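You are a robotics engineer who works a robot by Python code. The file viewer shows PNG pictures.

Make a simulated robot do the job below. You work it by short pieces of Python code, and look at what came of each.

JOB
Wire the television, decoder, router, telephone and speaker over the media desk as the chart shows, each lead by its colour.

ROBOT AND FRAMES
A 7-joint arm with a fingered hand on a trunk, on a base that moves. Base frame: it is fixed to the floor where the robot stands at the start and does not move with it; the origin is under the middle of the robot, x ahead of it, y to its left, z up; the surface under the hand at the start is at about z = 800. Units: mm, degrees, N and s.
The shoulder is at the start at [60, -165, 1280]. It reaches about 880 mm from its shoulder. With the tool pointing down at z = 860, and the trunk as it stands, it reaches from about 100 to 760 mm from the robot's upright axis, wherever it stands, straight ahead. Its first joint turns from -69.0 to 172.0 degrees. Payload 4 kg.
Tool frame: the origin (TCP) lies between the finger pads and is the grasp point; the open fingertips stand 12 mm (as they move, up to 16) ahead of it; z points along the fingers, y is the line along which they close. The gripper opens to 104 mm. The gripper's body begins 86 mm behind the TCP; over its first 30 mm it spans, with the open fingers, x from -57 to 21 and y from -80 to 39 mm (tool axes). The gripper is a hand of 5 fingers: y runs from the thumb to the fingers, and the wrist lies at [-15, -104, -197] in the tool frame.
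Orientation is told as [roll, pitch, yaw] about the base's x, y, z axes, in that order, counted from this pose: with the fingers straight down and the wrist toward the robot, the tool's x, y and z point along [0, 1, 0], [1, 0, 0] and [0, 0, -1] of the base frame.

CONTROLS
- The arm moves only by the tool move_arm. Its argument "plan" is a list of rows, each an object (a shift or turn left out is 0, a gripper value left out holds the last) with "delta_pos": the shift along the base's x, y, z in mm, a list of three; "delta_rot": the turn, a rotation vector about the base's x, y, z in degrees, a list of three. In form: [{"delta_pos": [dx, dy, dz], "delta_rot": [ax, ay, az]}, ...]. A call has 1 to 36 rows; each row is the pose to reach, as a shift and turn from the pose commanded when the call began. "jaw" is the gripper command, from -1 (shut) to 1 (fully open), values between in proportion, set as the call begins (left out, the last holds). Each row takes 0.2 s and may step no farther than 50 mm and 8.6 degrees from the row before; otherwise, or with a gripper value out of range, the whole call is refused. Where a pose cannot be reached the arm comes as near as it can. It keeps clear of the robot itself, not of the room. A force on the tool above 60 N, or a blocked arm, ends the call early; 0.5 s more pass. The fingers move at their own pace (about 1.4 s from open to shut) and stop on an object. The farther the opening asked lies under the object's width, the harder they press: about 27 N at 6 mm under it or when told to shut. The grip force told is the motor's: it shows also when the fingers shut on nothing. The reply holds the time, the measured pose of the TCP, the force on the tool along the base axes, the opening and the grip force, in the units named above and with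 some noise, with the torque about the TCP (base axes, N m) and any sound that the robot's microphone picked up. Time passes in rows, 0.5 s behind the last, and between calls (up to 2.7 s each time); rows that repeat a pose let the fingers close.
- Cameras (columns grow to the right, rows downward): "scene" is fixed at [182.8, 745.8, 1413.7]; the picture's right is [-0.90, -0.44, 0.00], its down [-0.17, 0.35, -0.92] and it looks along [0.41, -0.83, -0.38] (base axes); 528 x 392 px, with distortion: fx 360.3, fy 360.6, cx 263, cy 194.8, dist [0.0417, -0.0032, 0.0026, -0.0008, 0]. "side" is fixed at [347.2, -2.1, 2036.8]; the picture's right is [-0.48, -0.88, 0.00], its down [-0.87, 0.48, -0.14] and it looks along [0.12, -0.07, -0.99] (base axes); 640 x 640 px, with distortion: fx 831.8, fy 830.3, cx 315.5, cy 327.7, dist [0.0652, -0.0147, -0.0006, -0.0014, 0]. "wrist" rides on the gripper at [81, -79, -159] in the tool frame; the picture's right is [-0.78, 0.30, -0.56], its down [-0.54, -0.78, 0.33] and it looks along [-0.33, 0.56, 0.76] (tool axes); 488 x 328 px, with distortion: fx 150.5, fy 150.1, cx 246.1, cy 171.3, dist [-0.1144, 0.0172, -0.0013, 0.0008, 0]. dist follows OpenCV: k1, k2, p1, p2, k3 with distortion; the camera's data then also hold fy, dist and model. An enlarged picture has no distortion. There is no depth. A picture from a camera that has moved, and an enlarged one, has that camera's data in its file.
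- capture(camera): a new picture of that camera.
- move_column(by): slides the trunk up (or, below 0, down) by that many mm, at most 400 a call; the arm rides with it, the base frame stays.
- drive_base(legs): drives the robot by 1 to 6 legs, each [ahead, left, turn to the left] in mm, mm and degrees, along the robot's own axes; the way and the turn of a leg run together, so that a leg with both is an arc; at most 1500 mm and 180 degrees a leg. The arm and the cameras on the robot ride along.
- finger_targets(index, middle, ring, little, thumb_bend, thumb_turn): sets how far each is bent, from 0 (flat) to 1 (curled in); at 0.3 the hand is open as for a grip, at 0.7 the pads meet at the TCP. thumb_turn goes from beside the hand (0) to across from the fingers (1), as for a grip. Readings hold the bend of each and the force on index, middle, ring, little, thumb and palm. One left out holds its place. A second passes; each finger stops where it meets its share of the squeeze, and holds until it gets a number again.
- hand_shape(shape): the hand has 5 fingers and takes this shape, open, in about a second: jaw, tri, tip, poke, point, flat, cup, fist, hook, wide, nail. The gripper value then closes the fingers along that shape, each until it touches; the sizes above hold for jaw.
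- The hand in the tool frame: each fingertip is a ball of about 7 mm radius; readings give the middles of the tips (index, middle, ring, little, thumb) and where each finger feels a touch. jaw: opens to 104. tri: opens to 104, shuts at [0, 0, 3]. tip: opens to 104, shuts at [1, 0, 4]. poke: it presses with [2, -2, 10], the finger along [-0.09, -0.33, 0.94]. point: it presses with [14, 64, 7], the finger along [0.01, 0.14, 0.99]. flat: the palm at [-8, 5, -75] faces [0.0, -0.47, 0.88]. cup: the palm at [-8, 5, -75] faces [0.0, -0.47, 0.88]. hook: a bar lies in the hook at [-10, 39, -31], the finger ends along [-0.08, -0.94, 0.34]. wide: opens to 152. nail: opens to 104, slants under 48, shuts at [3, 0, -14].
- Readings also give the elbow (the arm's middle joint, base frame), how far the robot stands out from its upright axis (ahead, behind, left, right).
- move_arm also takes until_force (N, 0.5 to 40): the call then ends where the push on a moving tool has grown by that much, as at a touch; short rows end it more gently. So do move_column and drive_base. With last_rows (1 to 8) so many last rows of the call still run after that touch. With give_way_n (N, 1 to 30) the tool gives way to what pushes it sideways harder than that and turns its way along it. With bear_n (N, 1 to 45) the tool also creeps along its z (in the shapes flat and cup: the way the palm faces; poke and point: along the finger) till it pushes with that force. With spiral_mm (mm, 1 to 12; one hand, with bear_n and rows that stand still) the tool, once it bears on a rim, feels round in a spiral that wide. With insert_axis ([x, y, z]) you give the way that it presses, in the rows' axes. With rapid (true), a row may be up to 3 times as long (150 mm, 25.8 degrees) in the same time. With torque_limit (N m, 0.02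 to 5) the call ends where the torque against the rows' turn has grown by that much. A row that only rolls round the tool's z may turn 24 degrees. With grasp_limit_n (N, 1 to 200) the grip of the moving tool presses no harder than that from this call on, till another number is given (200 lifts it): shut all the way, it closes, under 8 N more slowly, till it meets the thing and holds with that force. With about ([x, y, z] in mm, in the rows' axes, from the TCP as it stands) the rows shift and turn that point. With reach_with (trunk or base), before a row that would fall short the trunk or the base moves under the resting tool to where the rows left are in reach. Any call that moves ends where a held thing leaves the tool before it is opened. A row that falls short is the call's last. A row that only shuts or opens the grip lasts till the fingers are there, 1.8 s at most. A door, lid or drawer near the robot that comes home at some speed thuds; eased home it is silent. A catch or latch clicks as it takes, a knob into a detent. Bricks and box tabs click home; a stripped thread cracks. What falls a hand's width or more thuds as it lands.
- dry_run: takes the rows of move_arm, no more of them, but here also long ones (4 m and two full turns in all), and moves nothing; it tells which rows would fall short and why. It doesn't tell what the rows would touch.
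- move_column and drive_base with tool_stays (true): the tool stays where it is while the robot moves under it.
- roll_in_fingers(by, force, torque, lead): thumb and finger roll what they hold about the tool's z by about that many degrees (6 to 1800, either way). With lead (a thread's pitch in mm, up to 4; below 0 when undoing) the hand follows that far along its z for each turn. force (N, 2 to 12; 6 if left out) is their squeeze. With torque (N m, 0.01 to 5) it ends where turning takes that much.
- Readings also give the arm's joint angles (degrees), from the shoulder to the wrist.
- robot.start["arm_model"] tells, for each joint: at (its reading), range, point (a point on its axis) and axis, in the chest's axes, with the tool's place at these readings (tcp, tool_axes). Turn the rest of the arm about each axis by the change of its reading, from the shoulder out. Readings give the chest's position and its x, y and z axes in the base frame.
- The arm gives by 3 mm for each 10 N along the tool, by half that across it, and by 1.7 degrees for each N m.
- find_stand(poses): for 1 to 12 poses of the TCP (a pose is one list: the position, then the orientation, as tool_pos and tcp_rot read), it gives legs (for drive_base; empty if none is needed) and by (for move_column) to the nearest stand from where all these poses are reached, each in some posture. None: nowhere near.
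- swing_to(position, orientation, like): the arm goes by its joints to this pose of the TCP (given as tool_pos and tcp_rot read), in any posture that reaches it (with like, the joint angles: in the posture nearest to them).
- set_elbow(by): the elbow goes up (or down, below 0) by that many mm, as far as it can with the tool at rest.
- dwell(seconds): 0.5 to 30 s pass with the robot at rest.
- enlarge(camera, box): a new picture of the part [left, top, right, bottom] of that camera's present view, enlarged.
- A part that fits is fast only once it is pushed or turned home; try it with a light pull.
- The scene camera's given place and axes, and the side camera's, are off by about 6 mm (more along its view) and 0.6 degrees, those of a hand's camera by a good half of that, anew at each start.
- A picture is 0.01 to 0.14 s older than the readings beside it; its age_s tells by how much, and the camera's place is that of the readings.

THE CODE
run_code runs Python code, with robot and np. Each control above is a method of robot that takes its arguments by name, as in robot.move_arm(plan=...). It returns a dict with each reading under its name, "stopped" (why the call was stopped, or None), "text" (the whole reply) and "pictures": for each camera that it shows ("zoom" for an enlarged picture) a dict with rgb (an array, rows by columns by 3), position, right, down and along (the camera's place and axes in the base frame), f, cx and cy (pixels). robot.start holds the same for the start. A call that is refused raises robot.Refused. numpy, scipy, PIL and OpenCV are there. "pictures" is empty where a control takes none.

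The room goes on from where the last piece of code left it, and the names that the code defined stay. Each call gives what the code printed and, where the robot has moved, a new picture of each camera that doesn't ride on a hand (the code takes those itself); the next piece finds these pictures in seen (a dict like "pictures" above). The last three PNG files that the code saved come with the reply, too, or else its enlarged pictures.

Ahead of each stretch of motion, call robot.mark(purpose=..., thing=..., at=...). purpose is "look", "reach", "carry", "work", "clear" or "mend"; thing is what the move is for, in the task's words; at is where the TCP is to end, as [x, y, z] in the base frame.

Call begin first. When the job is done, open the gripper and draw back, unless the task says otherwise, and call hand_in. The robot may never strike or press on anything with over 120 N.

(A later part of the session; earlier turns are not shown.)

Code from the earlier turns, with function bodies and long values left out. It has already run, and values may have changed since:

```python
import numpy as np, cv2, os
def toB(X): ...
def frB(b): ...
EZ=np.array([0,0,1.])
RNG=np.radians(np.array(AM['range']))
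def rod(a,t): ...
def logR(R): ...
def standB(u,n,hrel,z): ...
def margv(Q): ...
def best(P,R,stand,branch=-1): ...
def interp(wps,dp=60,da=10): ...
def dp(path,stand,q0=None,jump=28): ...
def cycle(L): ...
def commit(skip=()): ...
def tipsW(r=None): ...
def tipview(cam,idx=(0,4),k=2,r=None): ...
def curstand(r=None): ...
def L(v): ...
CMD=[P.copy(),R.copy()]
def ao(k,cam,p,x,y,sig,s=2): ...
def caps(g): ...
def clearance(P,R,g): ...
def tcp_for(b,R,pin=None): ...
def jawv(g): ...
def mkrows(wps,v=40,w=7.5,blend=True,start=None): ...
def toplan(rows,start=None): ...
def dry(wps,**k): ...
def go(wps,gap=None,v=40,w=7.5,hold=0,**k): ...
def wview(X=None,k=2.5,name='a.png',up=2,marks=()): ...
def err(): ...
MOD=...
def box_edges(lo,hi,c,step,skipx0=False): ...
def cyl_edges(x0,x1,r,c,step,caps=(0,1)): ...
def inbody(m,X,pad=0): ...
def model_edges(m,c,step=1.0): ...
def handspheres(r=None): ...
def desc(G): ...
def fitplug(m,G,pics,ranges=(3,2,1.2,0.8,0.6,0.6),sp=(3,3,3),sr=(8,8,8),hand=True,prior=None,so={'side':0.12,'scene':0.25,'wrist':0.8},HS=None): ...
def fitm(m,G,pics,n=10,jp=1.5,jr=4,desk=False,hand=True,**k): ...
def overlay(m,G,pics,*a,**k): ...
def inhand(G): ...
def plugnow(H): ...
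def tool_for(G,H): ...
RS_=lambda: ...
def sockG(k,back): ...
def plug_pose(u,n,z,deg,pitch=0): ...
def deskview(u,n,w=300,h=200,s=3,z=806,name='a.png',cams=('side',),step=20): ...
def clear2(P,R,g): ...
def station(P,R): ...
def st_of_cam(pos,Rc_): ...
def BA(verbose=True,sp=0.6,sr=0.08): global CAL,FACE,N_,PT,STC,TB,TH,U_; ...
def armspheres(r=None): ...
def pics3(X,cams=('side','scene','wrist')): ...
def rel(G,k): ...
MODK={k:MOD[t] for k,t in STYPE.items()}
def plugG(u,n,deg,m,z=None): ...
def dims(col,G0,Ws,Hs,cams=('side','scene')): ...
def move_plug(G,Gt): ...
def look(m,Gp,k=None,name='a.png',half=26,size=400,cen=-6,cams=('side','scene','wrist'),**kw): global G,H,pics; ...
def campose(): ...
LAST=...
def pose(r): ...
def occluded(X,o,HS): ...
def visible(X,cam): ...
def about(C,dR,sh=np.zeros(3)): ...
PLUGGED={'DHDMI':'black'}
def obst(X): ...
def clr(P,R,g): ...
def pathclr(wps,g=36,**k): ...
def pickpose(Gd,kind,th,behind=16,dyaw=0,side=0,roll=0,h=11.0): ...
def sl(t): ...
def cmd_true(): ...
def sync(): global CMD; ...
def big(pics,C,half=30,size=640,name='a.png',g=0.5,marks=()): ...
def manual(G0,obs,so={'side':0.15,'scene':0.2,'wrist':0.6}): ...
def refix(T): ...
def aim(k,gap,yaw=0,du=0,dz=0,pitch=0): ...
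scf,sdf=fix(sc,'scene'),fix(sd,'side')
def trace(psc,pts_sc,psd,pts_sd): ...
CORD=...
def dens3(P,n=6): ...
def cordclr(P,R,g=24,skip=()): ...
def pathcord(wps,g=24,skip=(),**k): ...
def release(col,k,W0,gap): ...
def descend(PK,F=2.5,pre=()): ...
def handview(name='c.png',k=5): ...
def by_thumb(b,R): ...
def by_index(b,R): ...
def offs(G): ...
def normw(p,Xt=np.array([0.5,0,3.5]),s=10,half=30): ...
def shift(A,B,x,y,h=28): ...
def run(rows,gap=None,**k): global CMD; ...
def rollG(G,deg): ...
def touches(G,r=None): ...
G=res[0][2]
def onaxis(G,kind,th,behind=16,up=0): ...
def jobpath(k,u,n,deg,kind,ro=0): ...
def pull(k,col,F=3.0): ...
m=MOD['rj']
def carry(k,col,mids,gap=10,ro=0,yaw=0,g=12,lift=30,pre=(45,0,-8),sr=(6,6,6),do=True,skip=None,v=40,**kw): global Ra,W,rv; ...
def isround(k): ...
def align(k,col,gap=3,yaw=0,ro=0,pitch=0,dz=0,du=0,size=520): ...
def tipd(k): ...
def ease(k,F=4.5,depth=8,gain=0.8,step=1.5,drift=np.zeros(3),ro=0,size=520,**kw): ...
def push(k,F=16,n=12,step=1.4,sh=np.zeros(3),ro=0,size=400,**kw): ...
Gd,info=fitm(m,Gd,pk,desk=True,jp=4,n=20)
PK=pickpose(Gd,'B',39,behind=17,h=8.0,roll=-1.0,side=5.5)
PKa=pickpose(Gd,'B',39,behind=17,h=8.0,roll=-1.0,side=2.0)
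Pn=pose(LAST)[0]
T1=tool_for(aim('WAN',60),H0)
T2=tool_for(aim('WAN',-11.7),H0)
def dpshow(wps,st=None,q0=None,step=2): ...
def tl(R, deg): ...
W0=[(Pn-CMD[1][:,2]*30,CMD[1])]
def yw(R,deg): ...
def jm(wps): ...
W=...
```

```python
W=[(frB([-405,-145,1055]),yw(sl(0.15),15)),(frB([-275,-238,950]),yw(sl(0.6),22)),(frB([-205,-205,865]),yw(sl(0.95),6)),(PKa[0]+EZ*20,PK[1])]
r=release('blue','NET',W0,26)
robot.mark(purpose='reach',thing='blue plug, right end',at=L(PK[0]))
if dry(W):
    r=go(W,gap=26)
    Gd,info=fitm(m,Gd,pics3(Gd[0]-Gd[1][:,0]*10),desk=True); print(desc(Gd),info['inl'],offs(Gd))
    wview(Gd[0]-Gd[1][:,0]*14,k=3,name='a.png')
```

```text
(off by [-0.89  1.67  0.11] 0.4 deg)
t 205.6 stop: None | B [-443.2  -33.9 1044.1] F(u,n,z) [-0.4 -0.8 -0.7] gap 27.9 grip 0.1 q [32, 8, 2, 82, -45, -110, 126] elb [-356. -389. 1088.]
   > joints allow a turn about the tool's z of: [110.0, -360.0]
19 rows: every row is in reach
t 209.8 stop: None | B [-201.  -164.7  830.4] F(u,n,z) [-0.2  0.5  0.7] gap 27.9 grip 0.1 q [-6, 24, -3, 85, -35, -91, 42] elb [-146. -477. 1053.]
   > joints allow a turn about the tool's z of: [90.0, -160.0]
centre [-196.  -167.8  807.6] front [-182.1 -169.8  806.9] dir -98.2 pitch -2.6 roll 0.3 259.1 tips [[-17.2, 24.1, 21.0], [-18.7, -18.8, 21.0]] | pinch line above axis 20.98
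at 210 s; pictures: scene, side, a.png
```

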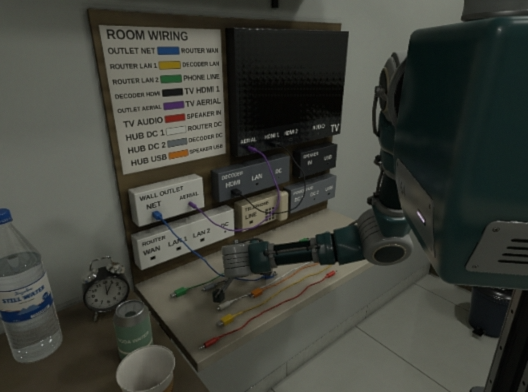

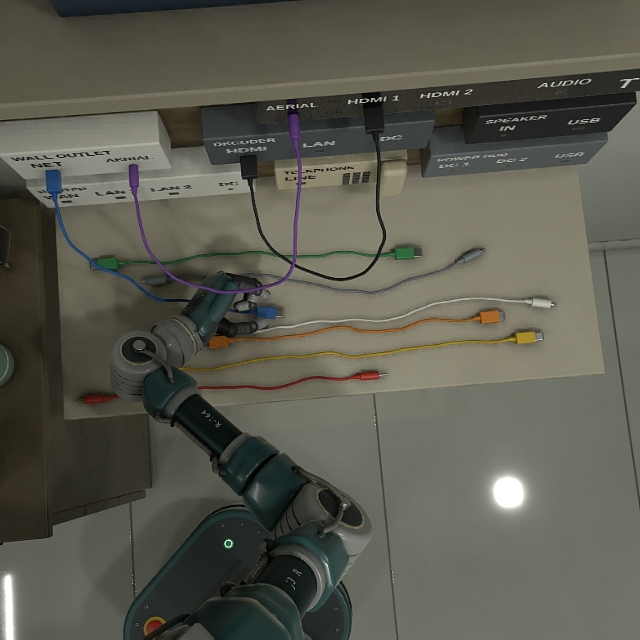

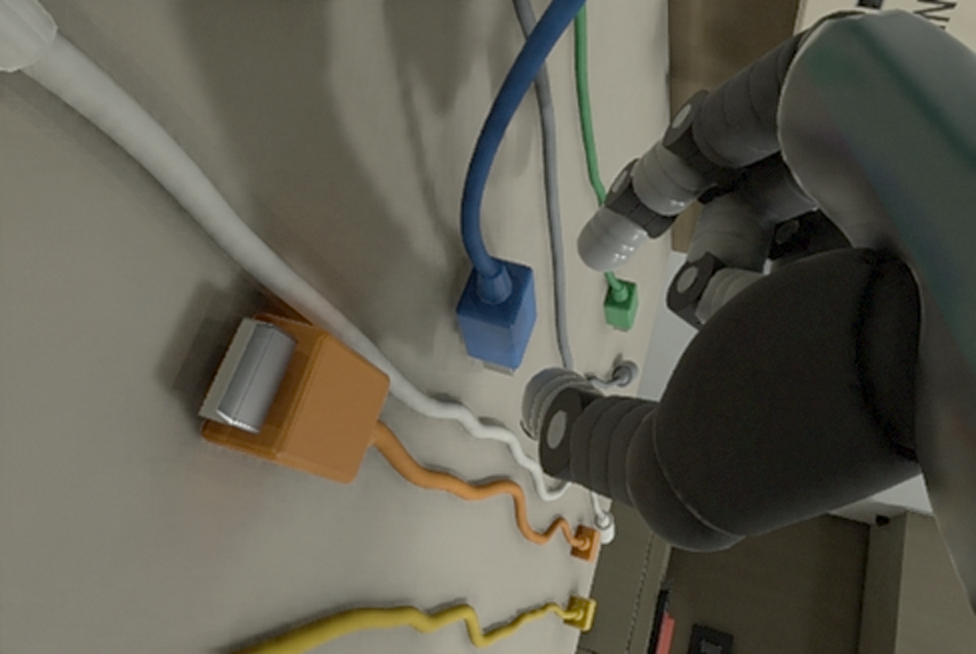

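```python
y=Gd[1][:,1]; P,R=CMD
r=run(mkrows([(P+y*2.0-EZ*9,R),(P+y*4.3-EZ*16,R)],v=8)); P,R=CMD
r=run([(P-EZ*1.0*i,R) for i in range(1,9)],until_force=3); print(r['finger forces'],toB(tipsW()[[0,4]]).round(1).tolist())
Gd,info=fitm(m,Gd,pics3(Gd[0]-Gd[1][:,0]*10),desk=True); print(desc(Gd),info['inl'],offs(Gd))
wview(Gd[0]-Gd[1][:,0]*14,k=5,name='a.png')
```

```text
t 210.7 stop: None | B [-201.1 -161.6  815. ] F(u,n,z) [ 0.7 -0.3 -0.1] gap 27.9 grip 0.1 q [-5, 24, -4, 81, -36, -89, 43] elb [-153. -475. 1050.]
   > joints allow a turn about the tool's z of: [80.0, -150.0]
   (resynced, off by 3.5 mm 0.6 deg)
t 212.6 stop: stopped in row 7: the force on the tool changed by as much as was asked; the commanded pose now lies on the row's line, as far along as the tool got | B [-199.4 -161.5  809.9] F(u,n,z) [ 0.1 -0.5 -0.7] gap 22.9 grip 8.0 q [-4, 23, -4, 80, -36, -88, 44] elb [-151. -474. 1050.]
   > touch: [[1.1, 7.5, 2.5], -, -, -, [0.0, -9.2, 2.3]]
   > joints allow a turn about the tool's z of: [70.0, -150.0]
   > stopped in row 7: the force on the tool changed by as much as was asked; the commanded pose now lies on the row's line, as far along as the tool got
[4.1, 0.0, 0.0, 0.0, 4.2, 0.0] [[-196.7, -149.8, 807.7], [-199.9, -175.3, 808.5]]
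centre [-196.1 -161.4  807.9] front [-182.6 -164.9  807.1] dir -104.2 pitch -3.5 roll 0.2 134.6 tips [[-17.4, 11.1, -0.5], [-14.3, -14.4, 0.6]] | pinch line above axis -0.03
at 213 s; pictures: scene, side, a.png
```

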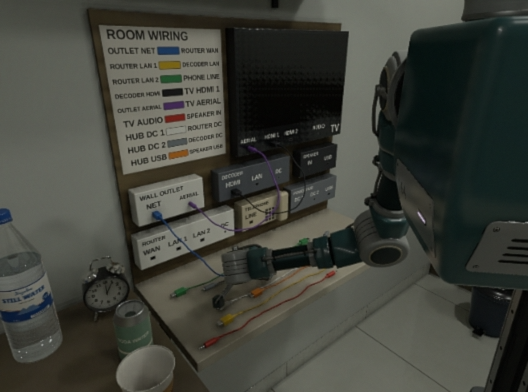

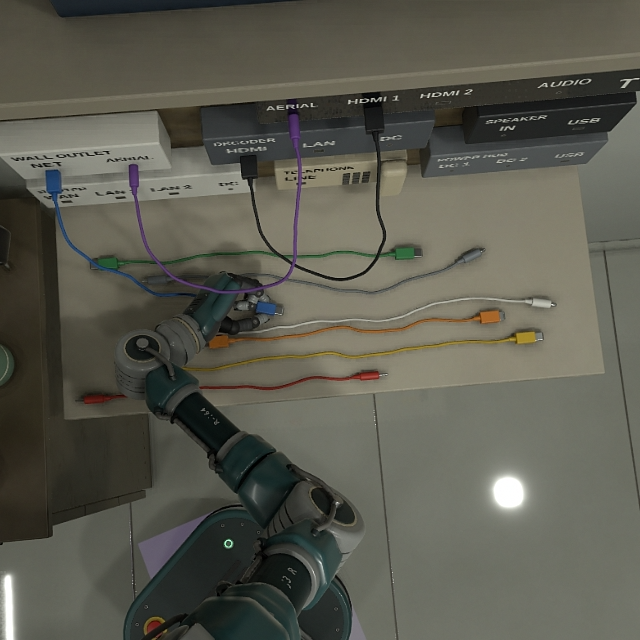

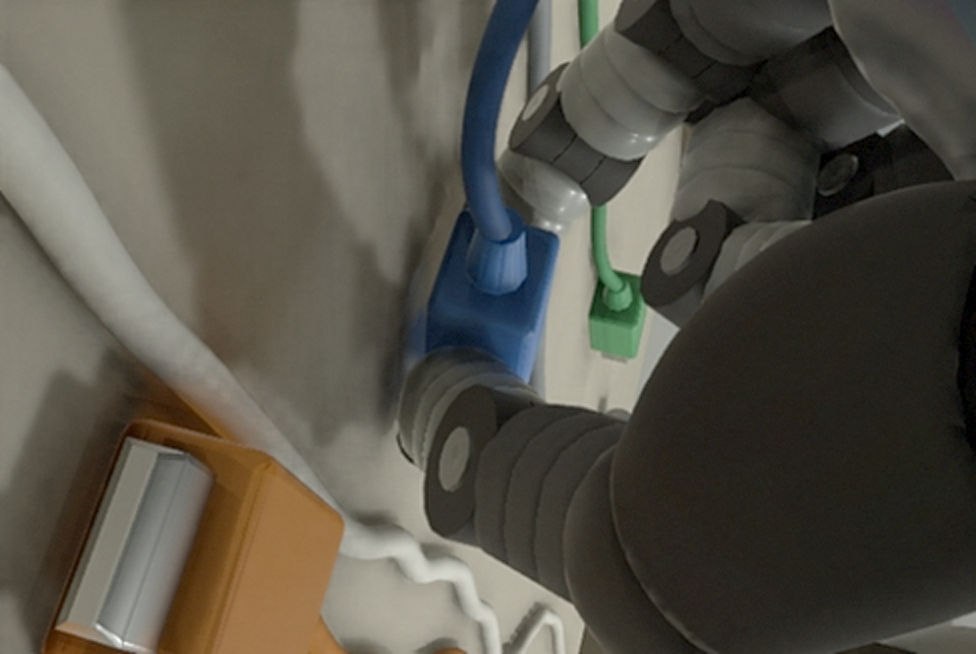

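```python
r=run([(CMD[0]+EZ*0.5,CMD[1])]*3,gap=0,grasp_limit_n=25); print(r['finger forces'])
look(m,Gd,None,'b.png',sr=(4,4,4),sp=(2,2,1),size=300); print(offs(G),touches(G))
carry('WAN','blue',[((-320,-170,868),0.5)],do=False,lift=25)
```

```text
(off by [ 1.18 -0.92 -0.2 ] 0.6 deg)
t 214.1 stop: None | B [-199.6 -161.5  810.2] F(u,n,z) [-0.6 -0.4  0.4] gap 15.3 grip 10.7 q [-4, 23, -4, 80, -36, -88, 44] elb [-151. -474. 1050.]
   > mean force: [0.07, 0.25, 1.42]
   > touch: [[0.7, 8.4, 4.8], -, -, -, [-0.1, -9.8, 3.5]]
   > joints allow a turn about the tool's z of: [70.0, -150.0]
[9.6, 0.0, 0.0, 0.1, 8.8, 0.0]
centre [-195.5 -161.6  807.8] front [-181.8 -164.7  807. ] dir -102.7 pitch -3.3 roll 0.5 {'sd': array([0.17, 0.2 , 0.46, 0.68, 0.42, 0.42]), 'inl': 134.0, 'n': 234, 'off': [[0.0, -0.0], [-0.0, 0.1]], 'next': [133.6, 133.1, 133.0]}
tips [[-17.5, 11.4, -0.5], [-15.2, -12.9, 0.8]] | pinch line above axis 0.11 [[-15.4, 7.9, -1.2], [-14.6, -10.3, 0.1]]
turn 103 [112.3, 118.4, 122.2, 120.5, 121.0, 124.4, 129.3, 132.1, 126.9, 119.6, 110.4, 96.7, 86.2, 68.2, 49.0, 38.2, 27.4]
{'black': [79, 87, 98, 109, 122, 136, 150, 163, 175, 188, 192, 190, 187, 181, 164, 148, 140], 'purple': [31, 20, 21, 27, 27, 32, 42, 50, 58, 63, 71, 65, 57, 51, 38, 22, 12]}
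margin 28.0 [ 14.  57. -45.  83. -25. -13.  23.]
17 rows: every row is in reach
at 214 s; pictures: scene, side, b.png
```

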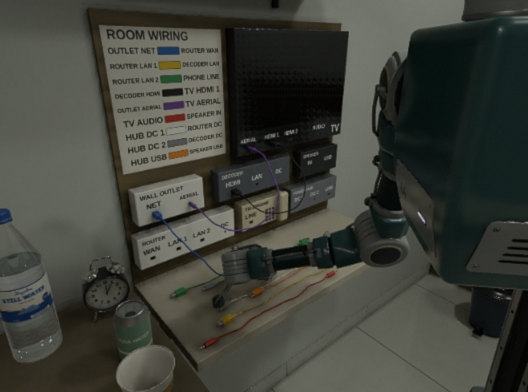

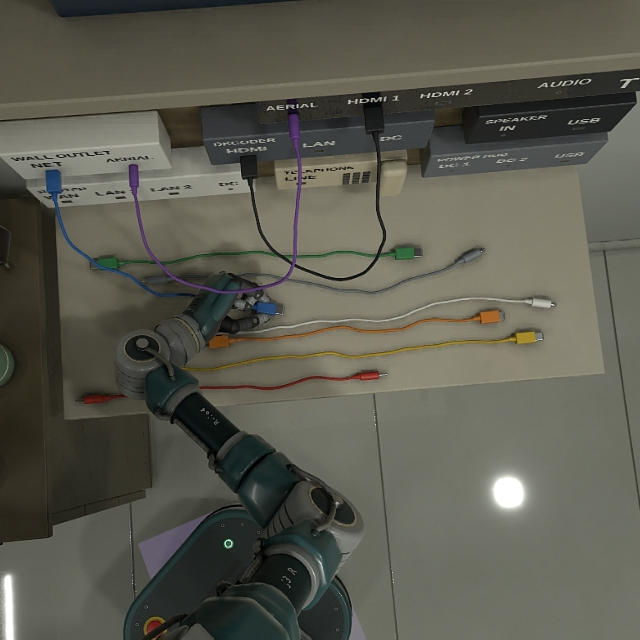

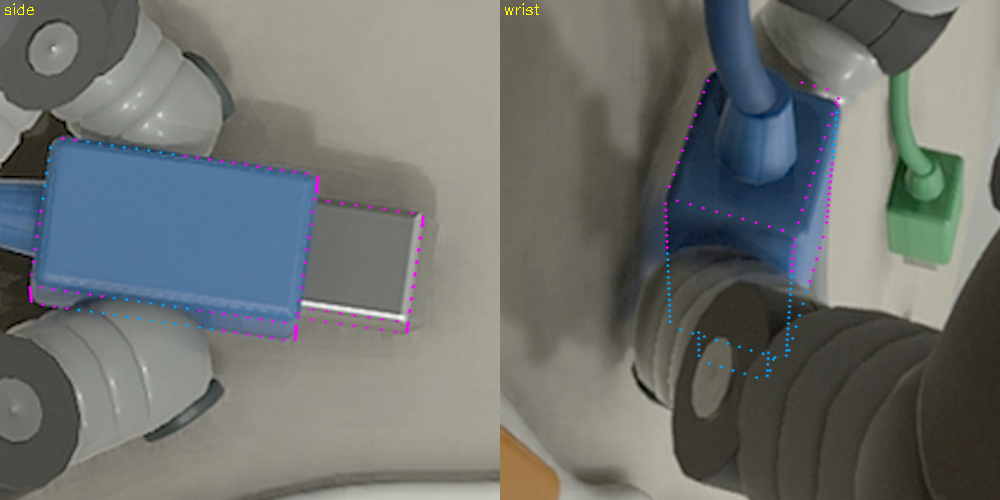

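```python
carry('WAN','blue',[((-320,-170,868),0.5)],lift=25)
```

```text
turn 103 [112.3, 118.4, 122.2, 120.5, 121.0, 124.4, 129.3, 132.1, 126.9, 119.6, 110.4, 96.7, 86.2, 68.2, 49.0, 38.2, 27.4]
{'black': [79, 87, 98, 109, 122, 136, 150, 163, 175, 188, 192, 190, 187, 181, 164, 148, 140], 'purple': [31, 20, 21, 27, 27, 32, 42, 50, 58, 63, 71, 65, 57, 51, 38, 22, 12]}
margin 28.0 [ 14.  57. -45.  83. -25. -13.  23.]
17 rows: every row is in reach
   (off by [-0.64  1.38 -0.89] 0.3 deg)
t 217.9 stop: None | B [-458.6  -38.5  891.1] F(u,n,z) [-0.3  0.4  0. ] gap 14.5 grip 11.7 q [11, 55, -39, 84, -15, -12, 10] elb [-100. -335. 1164.]
   > touch: [[1.0, 8.9, 2.8], -, -, -, [0.7, -8.9, 2.7]]
   > joints allow a turn about the tool's z of: [70.0, -230.0]
[8.6, 0.0, 0.0, 0.1, 8.8, 0.0]
tip du -0.43 dn -7.49 dz -4.26 | yaw 3.4 pitch -3.7 roll 0.8 {'sd': array([0.28, 0.24, 0.54, 0.79, 0.58, 0.69]), 'inl': 90.3, 'n': 200, 'off': [[0.0, -0.0], [0.0, 0.0], [-0.1, -0.2]], 'next': [89.9, 89.9, 81.9]}
tips [[-18.1, 13.4, 0.8], [-17.2, -11.0, 2.4]] | pinch line above axis 1.69 [[-18.0, 10.3, 1.1], [-17.5, -7.5, 1.5]]
at 218 s; pictures: scene, side, a.png
```

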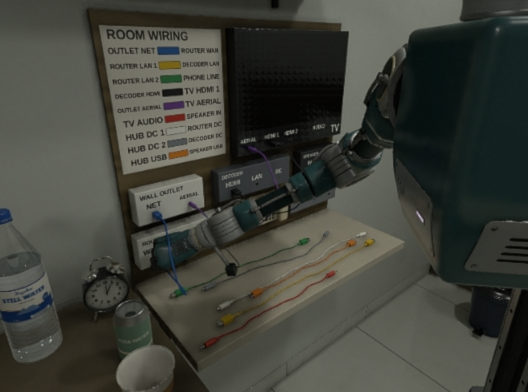

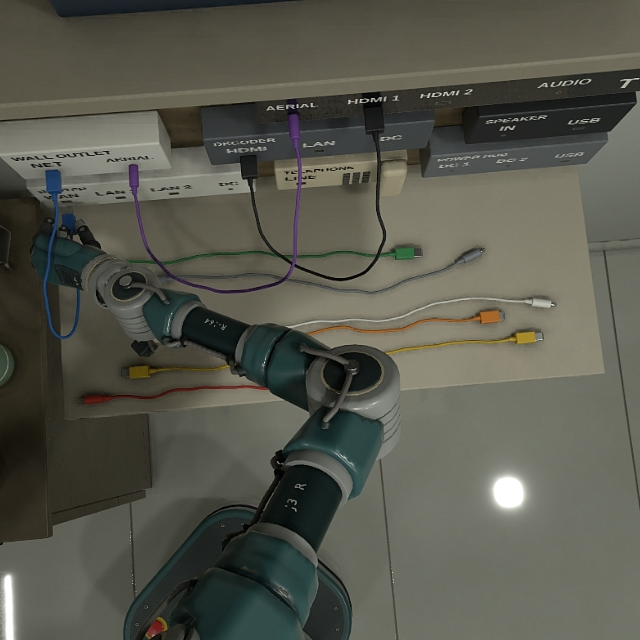

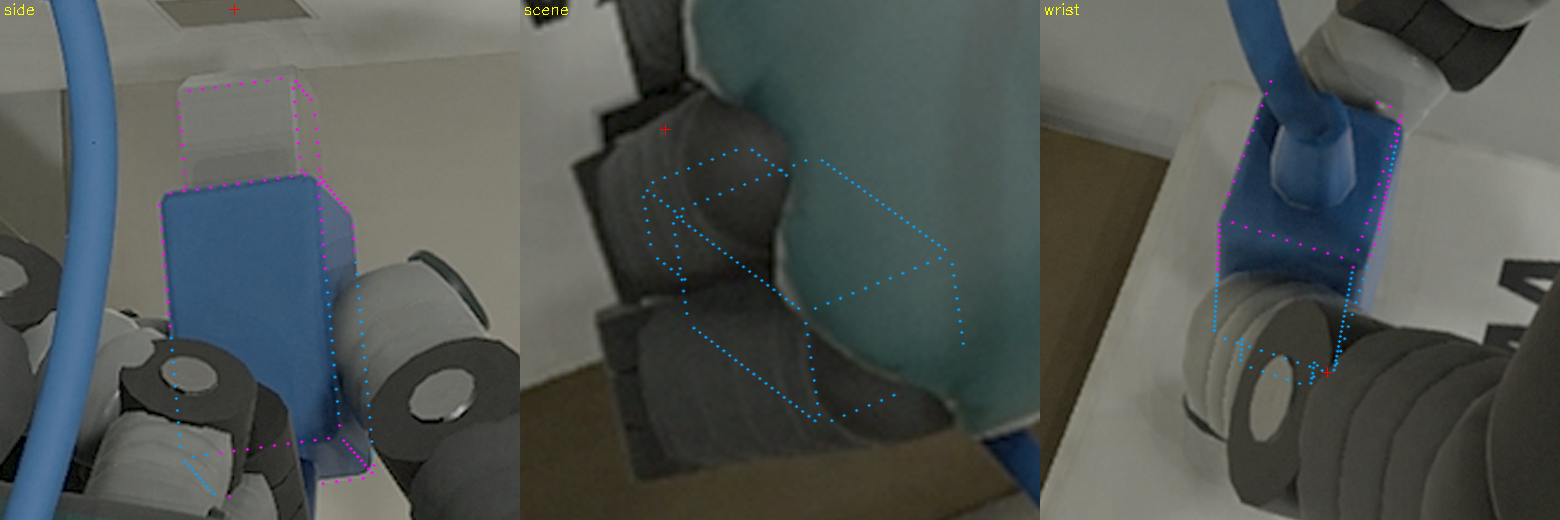

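```python
align('WAN','blue',3.5)
```

```text
(off by [ 1.25  0.14 -1.42] 0.6 deg)
t 218.7 stop: None | B [-458.2  -36.   892.8] F(u,n,z) [ 0.9  0.9 -0.5] gap 15.4 grip 11.3 q [9, 51, -34, 84, -20, -18, 10] elb [-103. -352. 1143.]
   > touch: [[1.0, 6.9, 2.7], -, -, -, [0.1, -9.4, 2.3]]
   > joints allow a turn about the tool's z of: [60.0, -230.0]
tip du 0.58 dn -4.17 dz 0.04 | yaw -0.1 pitch -0.9 roll 0.3 {'sd': array([0.25, 0.24, 0.5 , 0.8 , 0.55, 0.69]), 'inl': 87.6, 'n': 203, 'off': [[-0.0, -0.0], [0.0, 0.0], [0.1, -0.1]], 'next': [87.4, 87.1, 87.0]}
tips [[-18.7, 12.0, -0.3], [-17.9, -12.4, 1.4]] | pinch line above axis 0.54 [[-18.6, 6.9, 0.0], [-18.1, -9.4, 1.2]]
at 219 s; pictures: scene, side, a.png
```

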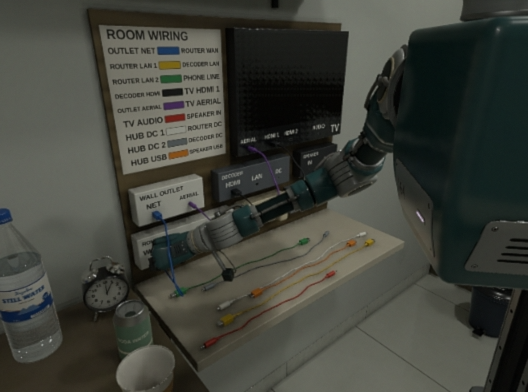

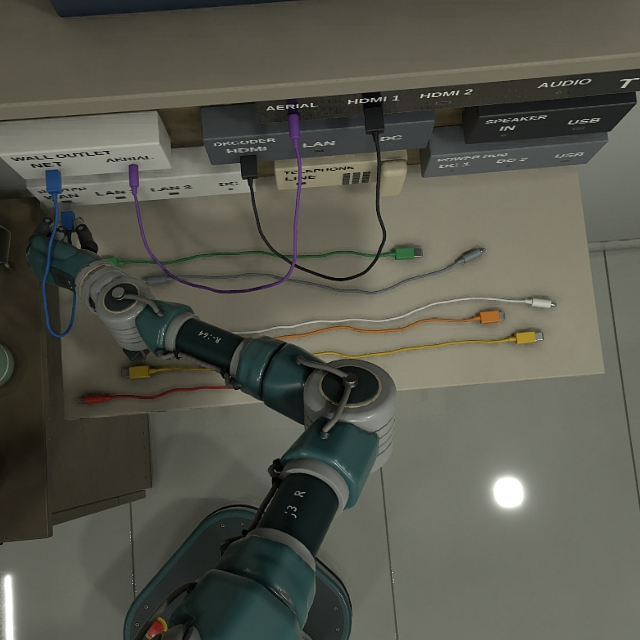

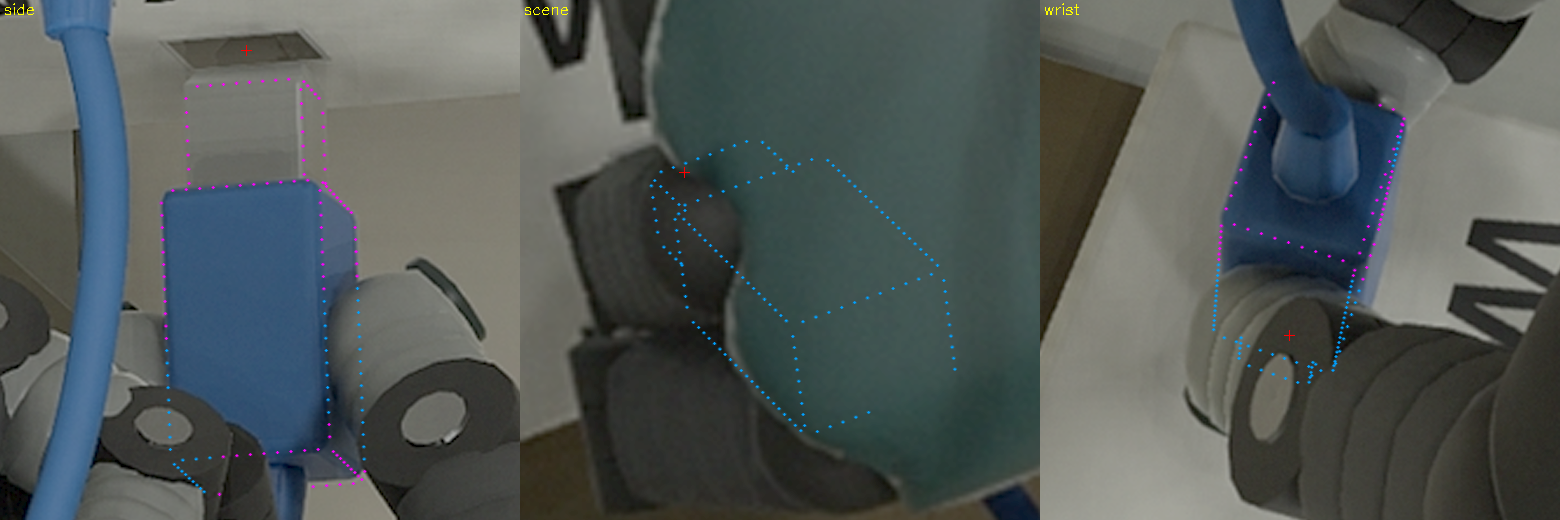

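```python
ease('WAN',F=4.5,depth=8,gain=0.8,size=400)
if tipd('WAN')[1]>2.5:
    import shutil; shutil.copy('a.png','b.png')
    ok=push('WAN',F=17,n=12,step=1.4); print(ok)
```

```text
(off by [-1.17 -2.61 -1.79] 0.6 deg)
t 220.9 stop: None | B [-461.1  -25.3  892.4] F(u,n,z) [-0.3 -3.8  0.1] gap 14.5 grip 25.2 q [11, 51, -36, 82, -19, -16, 9] elb [-109. -345. 1145.]
   > touch: [[0.8, 8.4, 3.2], -, -, -, [0.9, -8.2, 2.1]]
   > joints allow a turn about the tool's z of: [70.0, -230.0]
[21.3, 0.1, 0.0, 0.0, 21.3, 0.0]
tip du -0.86 dn 5.39 dz -1.00 | yaw -0.0 pitch -2.8 roll 1.2 {'sd': array([0.26, 0.24, 0.5 , 0.74, 0.5 , 0.67]), 'inl': 92.6, 'n': 180, 'off': [[0.0, 0.0], [0.0, 0.0], [-0.0, 0.1]], 'next': [76.5, 71.2, 71.1]}
tips [[-18.1, 12.4, -0.9], [-18.5, -11.4, 1.3]] | pinch line above axis 0.20 [[-17.0, 9.9, -0.5], [-17.5, -6.7, 0.5]]
   (off by [ -0.47 -10.58  -1.89] 0.9 deg)
t 223.7 stop: None | B [-460.4  -16.5  892.3] F(u,n,z) [  1.  -17.2   0.3] gap 15.2 grip 25.3 q [13, 51, -37, 79, -18, -14, 9] elb [-116. -339. 1149.]
   > touch: [[0.4, 7.1, 2.6], -, -, -, [0.4, -9.2, 2.3]]
   > joints allow a turn about the tool's z of: [80.0, -220.0]
   > heard: snap
[24.2, 0.1, 0.1, 0.0, 26.0, 0.0]
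tip du -0.31 dn 11.36 dz -0.87 | yaw 0.1 pitch -0.2 roll -1.1 {'sd': array([0.34, 0.26, 0.44, 0.85, 0.5 , 0.79]), 'inl': 67.7, 'n': 153, 'off': [[-0.0, 0.0], [0.0, 0.0], [-0.4, -0.0]], 'next': [67.6, 67.5, 59.4]}
tips [[-15.2, 12.3, 0.7], [-15.6, -11.6, 1.9]] | pinch line above axis 1.33 [[-14.4, 8.5, 1.6], [-14.2, -7.8, 1.6]]
True
at 224 s; pictures: scene, side, b.png, a.png
```

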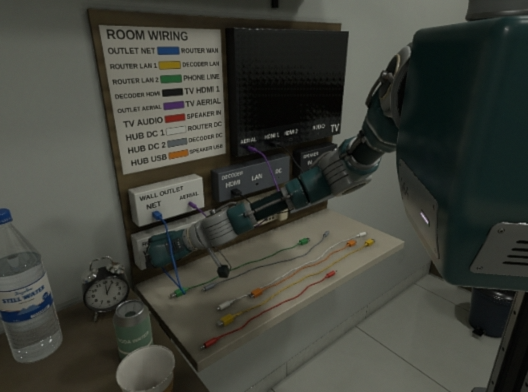

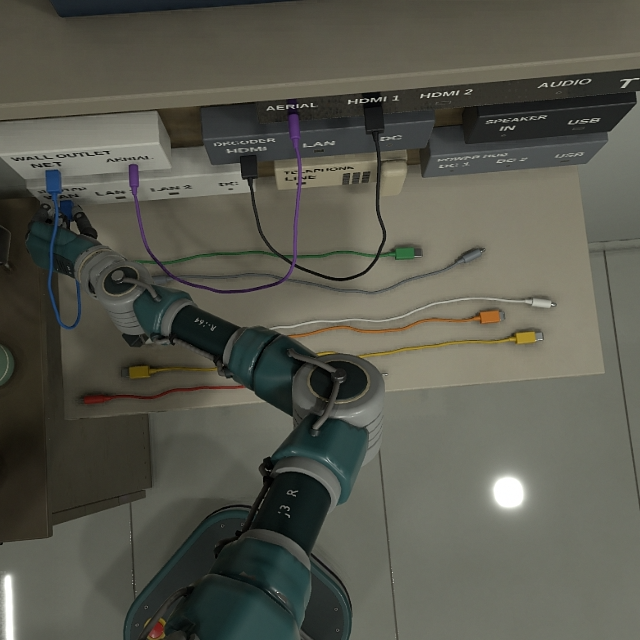

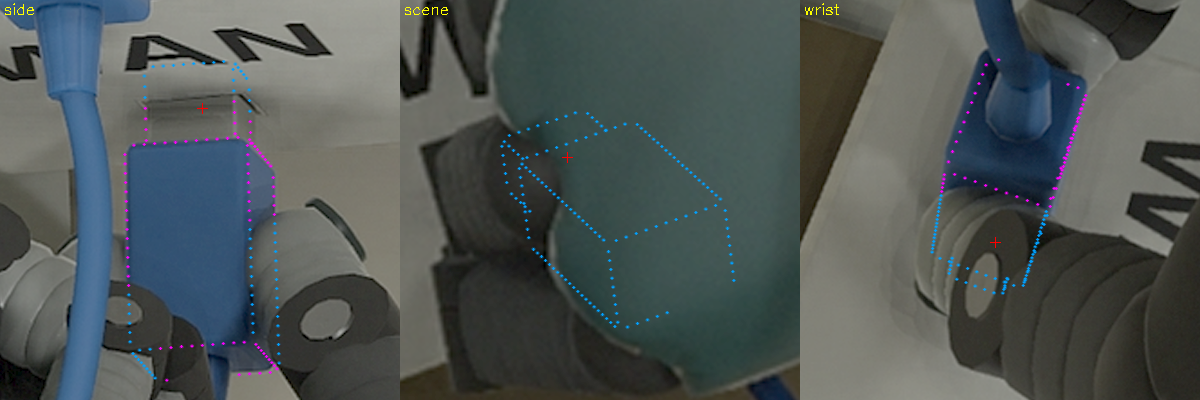

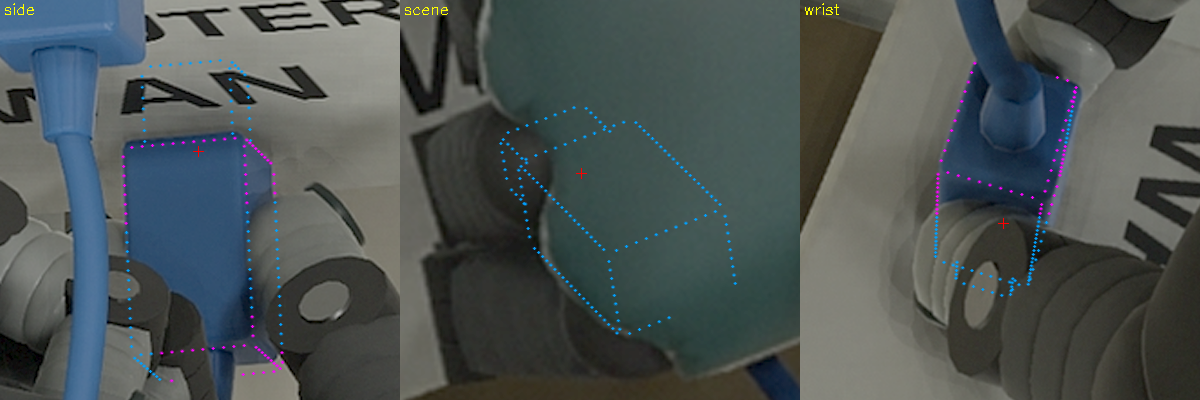

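```python
r=pull('WAN','blue'); PLUGGED['WAN']='blue'
look(m,aim('WAN',-11.7),'WAN','a.png',sr=(2,2,2),sp=(2,0.6,0.6),size=300,cams=('side','wrist'))
m=MOD['dc']; Gd=plugG(121,-107,-65,m); pk=pics3(Gd[0]-Gd[1][:,0]*10,('side','scene')); Gd,info=fitm(m,Gd,pk,desk=True,jp=3,n=20); print(desc(Gd),info); overlay(m,Gd,pk,'c.png',half=30,size=300,cen=-10)
CORD['blue']=np.array([[-439,-40,1015],[-445,-100,995],[-452,-160,960],[-455,-190,915],[-452,-170,875],[-452,-110,875],[-458,-42,888.]])
PK=pickpose(Gd,'B',38,behind=16,h=7.5,roll=-1.5); Pn=pose(LAST)[0]; st=curstand()
Ra=CMD[1]; rv=logR(PK[1]@Ra.T); print(np.degrees(np.linalg.norm(rv)))
W0=[(Pn-N_*14+EZ*22,Ra),(frB([-420,-75,918]),Ra)]
W=[(frB([-375,-150,915]),Ra),(frB([-270,-235,900]),sl(0.1)),(frB([-40,-235,885]),sl(0.5)),(frB([105,-135,862]),sl(0.95)),(PK[0]+EZ*22,PK[1])]
print(pathclr(W0+W,g=26)); print(pathcord(W0+W,g=26)); dpshow([tuple(CMD)]+W0+W+[PK],step=3); dry(W0+W)
H0=(PK[1].T@(Gd[0]-PK[0]),PK[1].T@Gd[1])
for ro in (-30,-45,-60,-80):
    T1=tool_for(rollG(aim('DC2',50),ro),H0); T2=tool_for(rollG(aim('DC2',-9),ro),H0)
    v,Q=dp(interp([PK,(PK[0]+EZ*40,PK[1]),T1,T2],80,12),st); print(ro,round(v),None if Q is None else Q[-1].round(),clr(*T2,10),toB(T2[0]+T2[1]@np.array([-15,-104,-197])).round())
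```

```text
(off by [ 0.85  4.74 -1.99] 0.6 deg)
t 226.1 stop: None | B [-459.1  -18.7  892.2] F(u,n,z) [-1.9  5.  -4.3] gap 14.1 grip 25.1 q [11, 51, -35, 81, -19, -16, 9] elb [-111. -345. 1145.]
   > touch: [[1.2, 6.6, 2.8], -, -, -, [0.2, -8.5, 1.9]]
   > joints allow a turn about the tool's z of: [60.0, -230.0]
tip du 0.02 dn 12.19 dz 0.34 | yaw 0.1 pitch -0.8 roll 1.2 {'sd': array([0.29, 0.23, 0.4 , 0.74, 0.55, 0.76]), 'inl': 78.2, 'n': 149, 'off': [[-0.0, -0.0], [0.3, 0.2]], 'next': [78.1, 77.9, 77.8]}
centre [ 118.1 -107.   806.4] front [ 131.2 -102.1  806.4] dir -69.1 pitch 0.0 roll 0.0 {'sd': array([0.21, 0.15, 0.25, 0.7 , 0.54, 0.37]), 'inl': 105.5, 'n': 224, 'off': [[0.0, 0.0], [-0.0, -0.0]], 'next': [105.3, 105.3, 105.3]}
70.48689067645665
[6.6, 8.1, 35.3, 72.1, 108.9, 144.8, 169.2, 192.4, 208.6, 200.6, 197.4, 198.0, 205.4, 193.6, 173.2, 149.6, 129.1, 111.1, 96.6, 83.6, 75.7]
{'black': [155, 149, 148, 152, 155, 158, 153, 148, 138, 125, 109, 92, 81, 82, 78, 64, 60, 76, 87, 86, 85], 'purple': [24, 22, 24, 41, 55, 53, 64, 76, 80, 74, 75, 84, 100, 118, 129, 137, 154, 173, 174, 171, 169], 'blue': [-7, -3, -3, 18, 40, 70, 104, 138, 172, 207, 241, 276, 308, 338, 363, 386, 409, 410, 410, 410, 408]}
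margin 28.3
[-460.  -23.  894.] [ 20.  57. -53.  81. -35. -19.  36.] 63 best 63
[-398. -113.  916.] [ 13.  72. -63. 103. -45. -36.  52.] 41 best 41
[-270. -235.  900.] [-11.  80. -66. 116. -62. -62.  69.] 28 best 28
[ -40. -235.  885.] [-27.  85. -70. 104. -54. -79. 102.] 36 best 36
[ 105. -135.  862.] [-14.  84. -73.  79. -26. -56. 116.] 52 best 52
[ 114. -109.  810.] [-12.  73. -68.  62. -25. -47. 112.] 54 best 58
21 rows: every row is in reach
-30 -99 None (5.4, 2, 75.7) [ 192. -165. 1060.]
-45 32 [  13.   78. -110.   34. -110.  -38.  139.] (5.4, 2, 69.2) [ 148. -165. 1061.]
-60 40 [  19.   82. -107.   47.  -95.  -19.  107.] (5.4, 2, 63.4) [ 104. -165. 1050.]
-80 50 [  9.  80. -86.  52. -10. -16.   2.] (5.4, 2, 52.5) [  53. -165. 1019.]
at 226 s; pictures: scene, side, a.png, c.png
```

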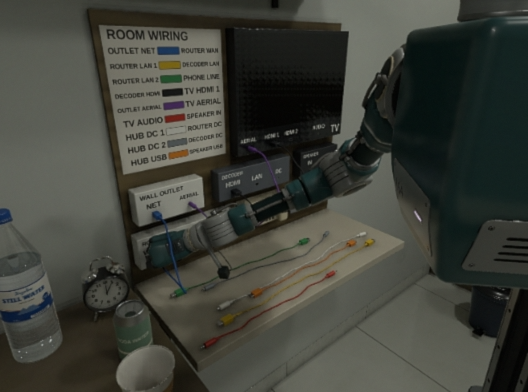

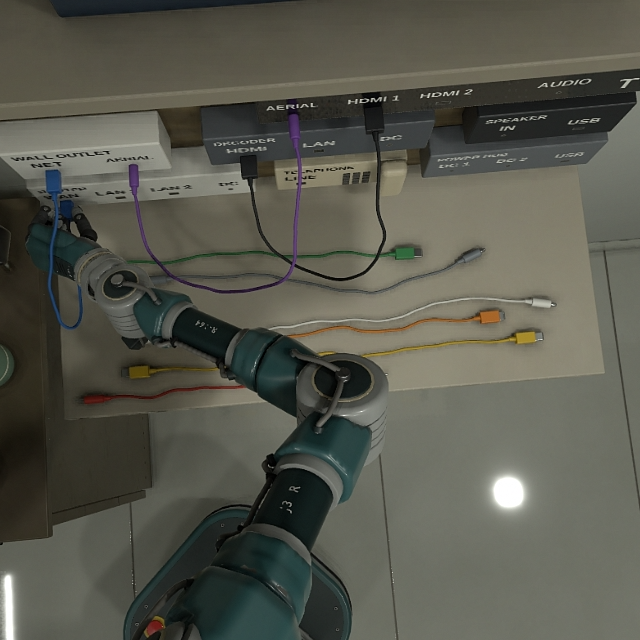

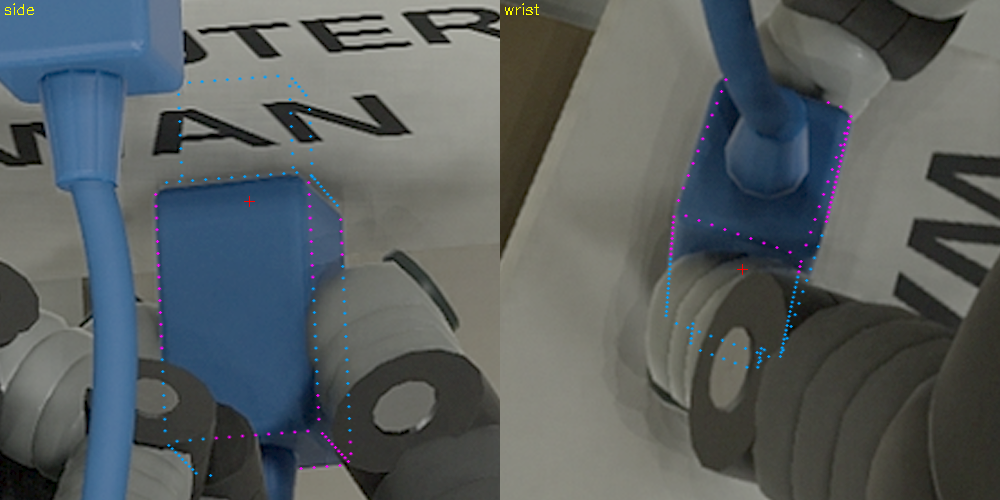

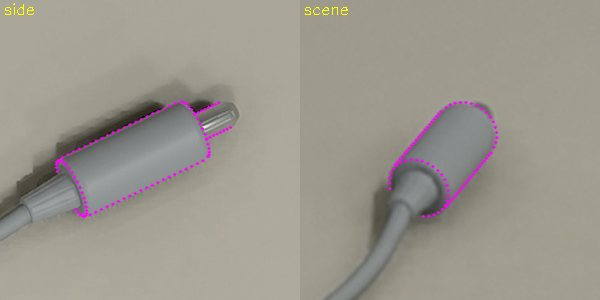

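```python
def seenfrac(k,T,H0,stand,gap=3):
    P,R=T; C=caps(12); X=P+C[:,:3]@R.T; rr=C[:,3]
    b=best(P,R,stand)
    if b[1] is not None:
        E=frB(b[2]); Wr=P+R@np.array([-15,-104,-197.]); s=np.linspace(0,1,9)[:,None]; X=np.vstack([X,Wr+(E-Wr)*s]); rr=np.r_[rr,np.full(9,48)]
    Gp=(P+R@H0[0],R@H0[1]); out=[]
    for cam in (sdf,scf):
        c=np.array(cam['position']); v=[]
        for x in (MODK[k]['l'],2,-24):
            p=Gp[0]+Gp[1][:,0]*x; d=(c-p)/np.linalg.norm(c-p); t=np.maximum((X-p)@d,0); v.append(int((np.linalg.norm(X-p-t[:,None]*d,axis=1)-rr).min()))
        out.append(v)
    return out
print(toB(np.array(sdf['position'])).round(),toB(np.array(scf['position'])).round())
for ro in (20,0,-20,-45,-60,-80):
    T2=tool_for(rollG(aim('DC2',3),ro),H0); print(ro,seenfrac('DC2',T2,H0,st if ro<-30 else standB(-200,-680,30,1300)))
J2={'greyR':('DC2',118,-107,-69,'B',0),'greyL':('DDC',-190,-115,75,'A',50),'greenL':('LAN2',-426,-74,90,'A'),'greenR':('LINE',10,-95,-90,'B'),'whiteL':('RDC',-364,-192,90,'A',40),'whiteR':('DC1',213,-187,-100,'B'),'yellowL':('LAN1',-388,-239,90,'A'),'yellowR':('DLAN',10,-240,-90,'B')}
PP={k:interp(jobpath(*a),100,15) for k,a in J2.items()}; out=[]
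for u in (-290,-250,-210):
  for n in (-720,-680):
    for h in (25,35,45):
      for z in (1300,1360):
        s=standB(u,n,h,z); v=[round(float(dp(p,s,jump=32)[0])) for p in PP.values()]; out.append((min(v),u,n,h,z,v))
out.sort(reverse=True); print(list(PP)); [print(o) for o in out[:8]];
```

```text
[-141. -371. 2032.] [-758. -825. 1417.]
20 [[14, 8, -5], [1, -3, 2]]
0 [[9, 2, -6], [4, 0, -5]]
-20 [[12, 6, -1], [1, -1, -3]]
-45 [[15, 10, 3], [-5, -8, -7]]
-60 [[14, 8, -3], [-8, -12, -14]]
-80 [[12, 5, -10], [-4, -8, -18]]
['greyR', 'greyL', 'greenL', 'greenR', 'whiteL', 'whiteR', 'yellowL', 'yellowR']
(13, -210, -720, 25, 1300, [21, 30, 16, 37, 23, 33, 13, 18])
(11, -210, -680, 25, 1360, [30, 29, 11, 37, 20, 25, 11, 21])
(11, -210, -720, 35, 1360, [23, 34, 11, 42, 24, 20, 16, 24])
(11, -250, -720, 25, 1300, [24, 33, 11, 39, 28, 27, 14, 19])
(8, -210, -720, 35, 1300, [19, 29, 8, 35, 26, 28, 11, 16])
(8, -250, -680, 35, 1360, [19, 31, 9, 40, 25, 16, 8, 21])
(8, -250, -680, 25, 1360, [25, 32, 8, 42, 25, 24, 13, 22])
(8, -250, -720, 35, 1300, [11, 32, 8, 36, 29, 26, 9, 17])
at 226 s; pictures: none, as the robot has not moved
```

```python
r=release('blue','WAN',W0,27)
W[-1]=(PK[0]+EZ*20,PK[1])
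robot.mark(purpose='reach',thing='grey plug, right end',at=L(PK[0]))
if dry(W):
    r=go(W,gap=21)
    Gd,info=fitm(m,Gd,pics3(Gd[0]-Gd[1][:,0]*10),desk=True); print(desc(Gd),info['inl'],offs(Gd))
    wview(Gd[0]-Gd[1][:,0]*14,k=3,name='a.png')
```

```text
t 230.1 stop: None | B [-420.4  -75.   917.1] F(u,n,z) [-0.2  1.5  0. ] gap 26.3 grip 0.1 q [-5, 57, -26, 97, -23, -22, 14] elb [ -55. -366. 1169.]
   > joints allow a turn about the tool's z of: [60.0, -240.0]
19 rows: every row is in reach
   (off by [ 0.55 -0.68  1.07] 0.3 deg)
t 234.4 stop: None | B [ 114.3 -109.5  831.3] F(u,n,z) [-0.3 -0.   0.4] gap 18.8 grip 0.2 q [-41, 39, 25, 69, -38, -25, 49] elb [  13. -521. 1156.]
   > joints allow a turn about the tool's z of: [130.0, -50.0]
   > heard: pop, thud
centre [ 117.9 -107.2  806.6] front [ 131.  -102.1  806.5] dir -68.8 pitch -0.3 roll 0.0 118.2 tips [[-15.3, 16.7, 22.1], [-16.0, -19.0, 23.0]] | pinch line above axis 22.54
at 234 s; pictures: scene, side, a.png
```

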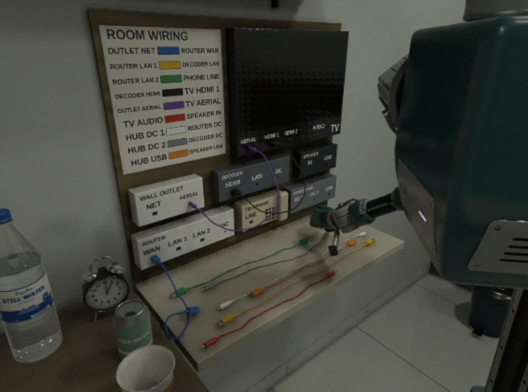

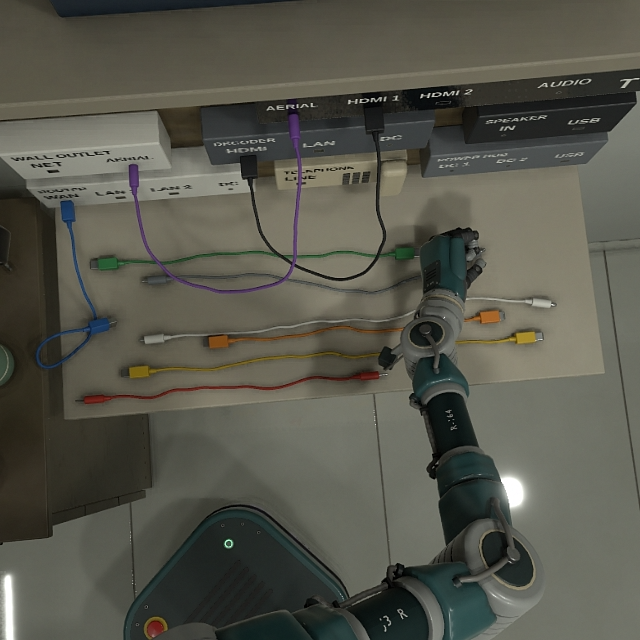

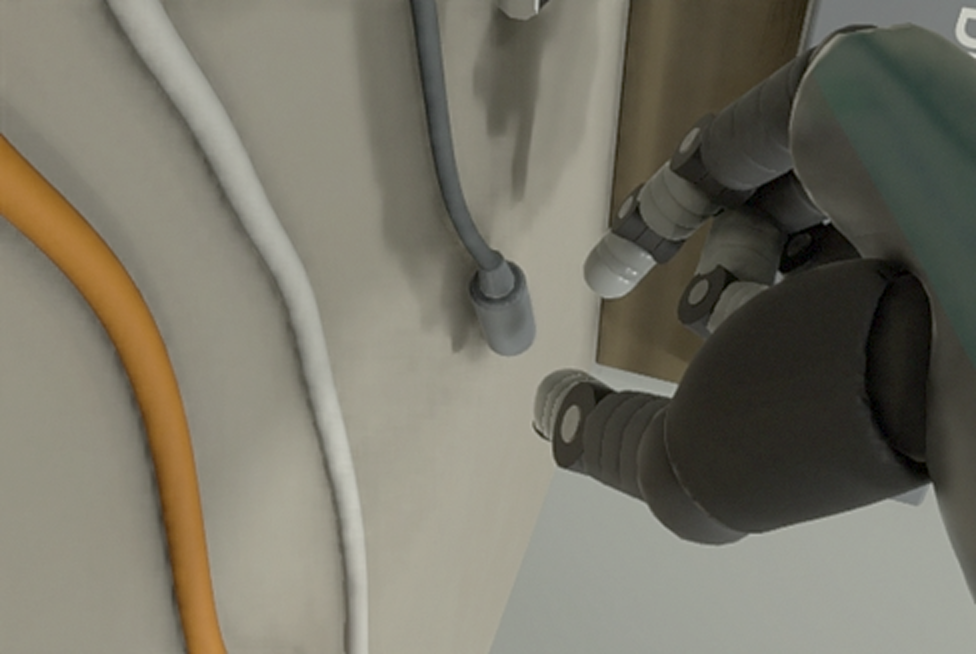

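```python
del PLUGGED['NET']
deskview(-470,-150,220,280,s=3.5,name='a.png',step=20)
mb=MOD['rj']; Gp=aim('WAN',-11.7); pk=pics3(Gp[0],('side','scene')); G1,info=fitm(mb,Gp,pk,sr=(2,2,2),sp=(2,.6,.6)); print(rel(G1,'WAN'),info); overlay(mb,G1,pk,'b.png',half=26,size=400,cen=-10)
p=robot.enlarge(camera='scene',box=[60,230,240,380])['pictures']['zoom']; 
from PIL import Image; Image.fromarray(p['rgb']).save('c.png')
```

```text
tip du -0.35 dn 12.14 dz -0.01 | yaw 2.6 pitch -0.6 roll 0.9 {'sd': array([0.25, 0.16, 0.33, 0.6 , 0.68, 0.37]), 'inl': 128.7, 'n': 237, 'off': [[-0.0, -0.0], [0.1, -0.0]], 'next': [127.7, 127.6, 127.1]}
at 234 s; pictures: a.png, b.png, c.png
```

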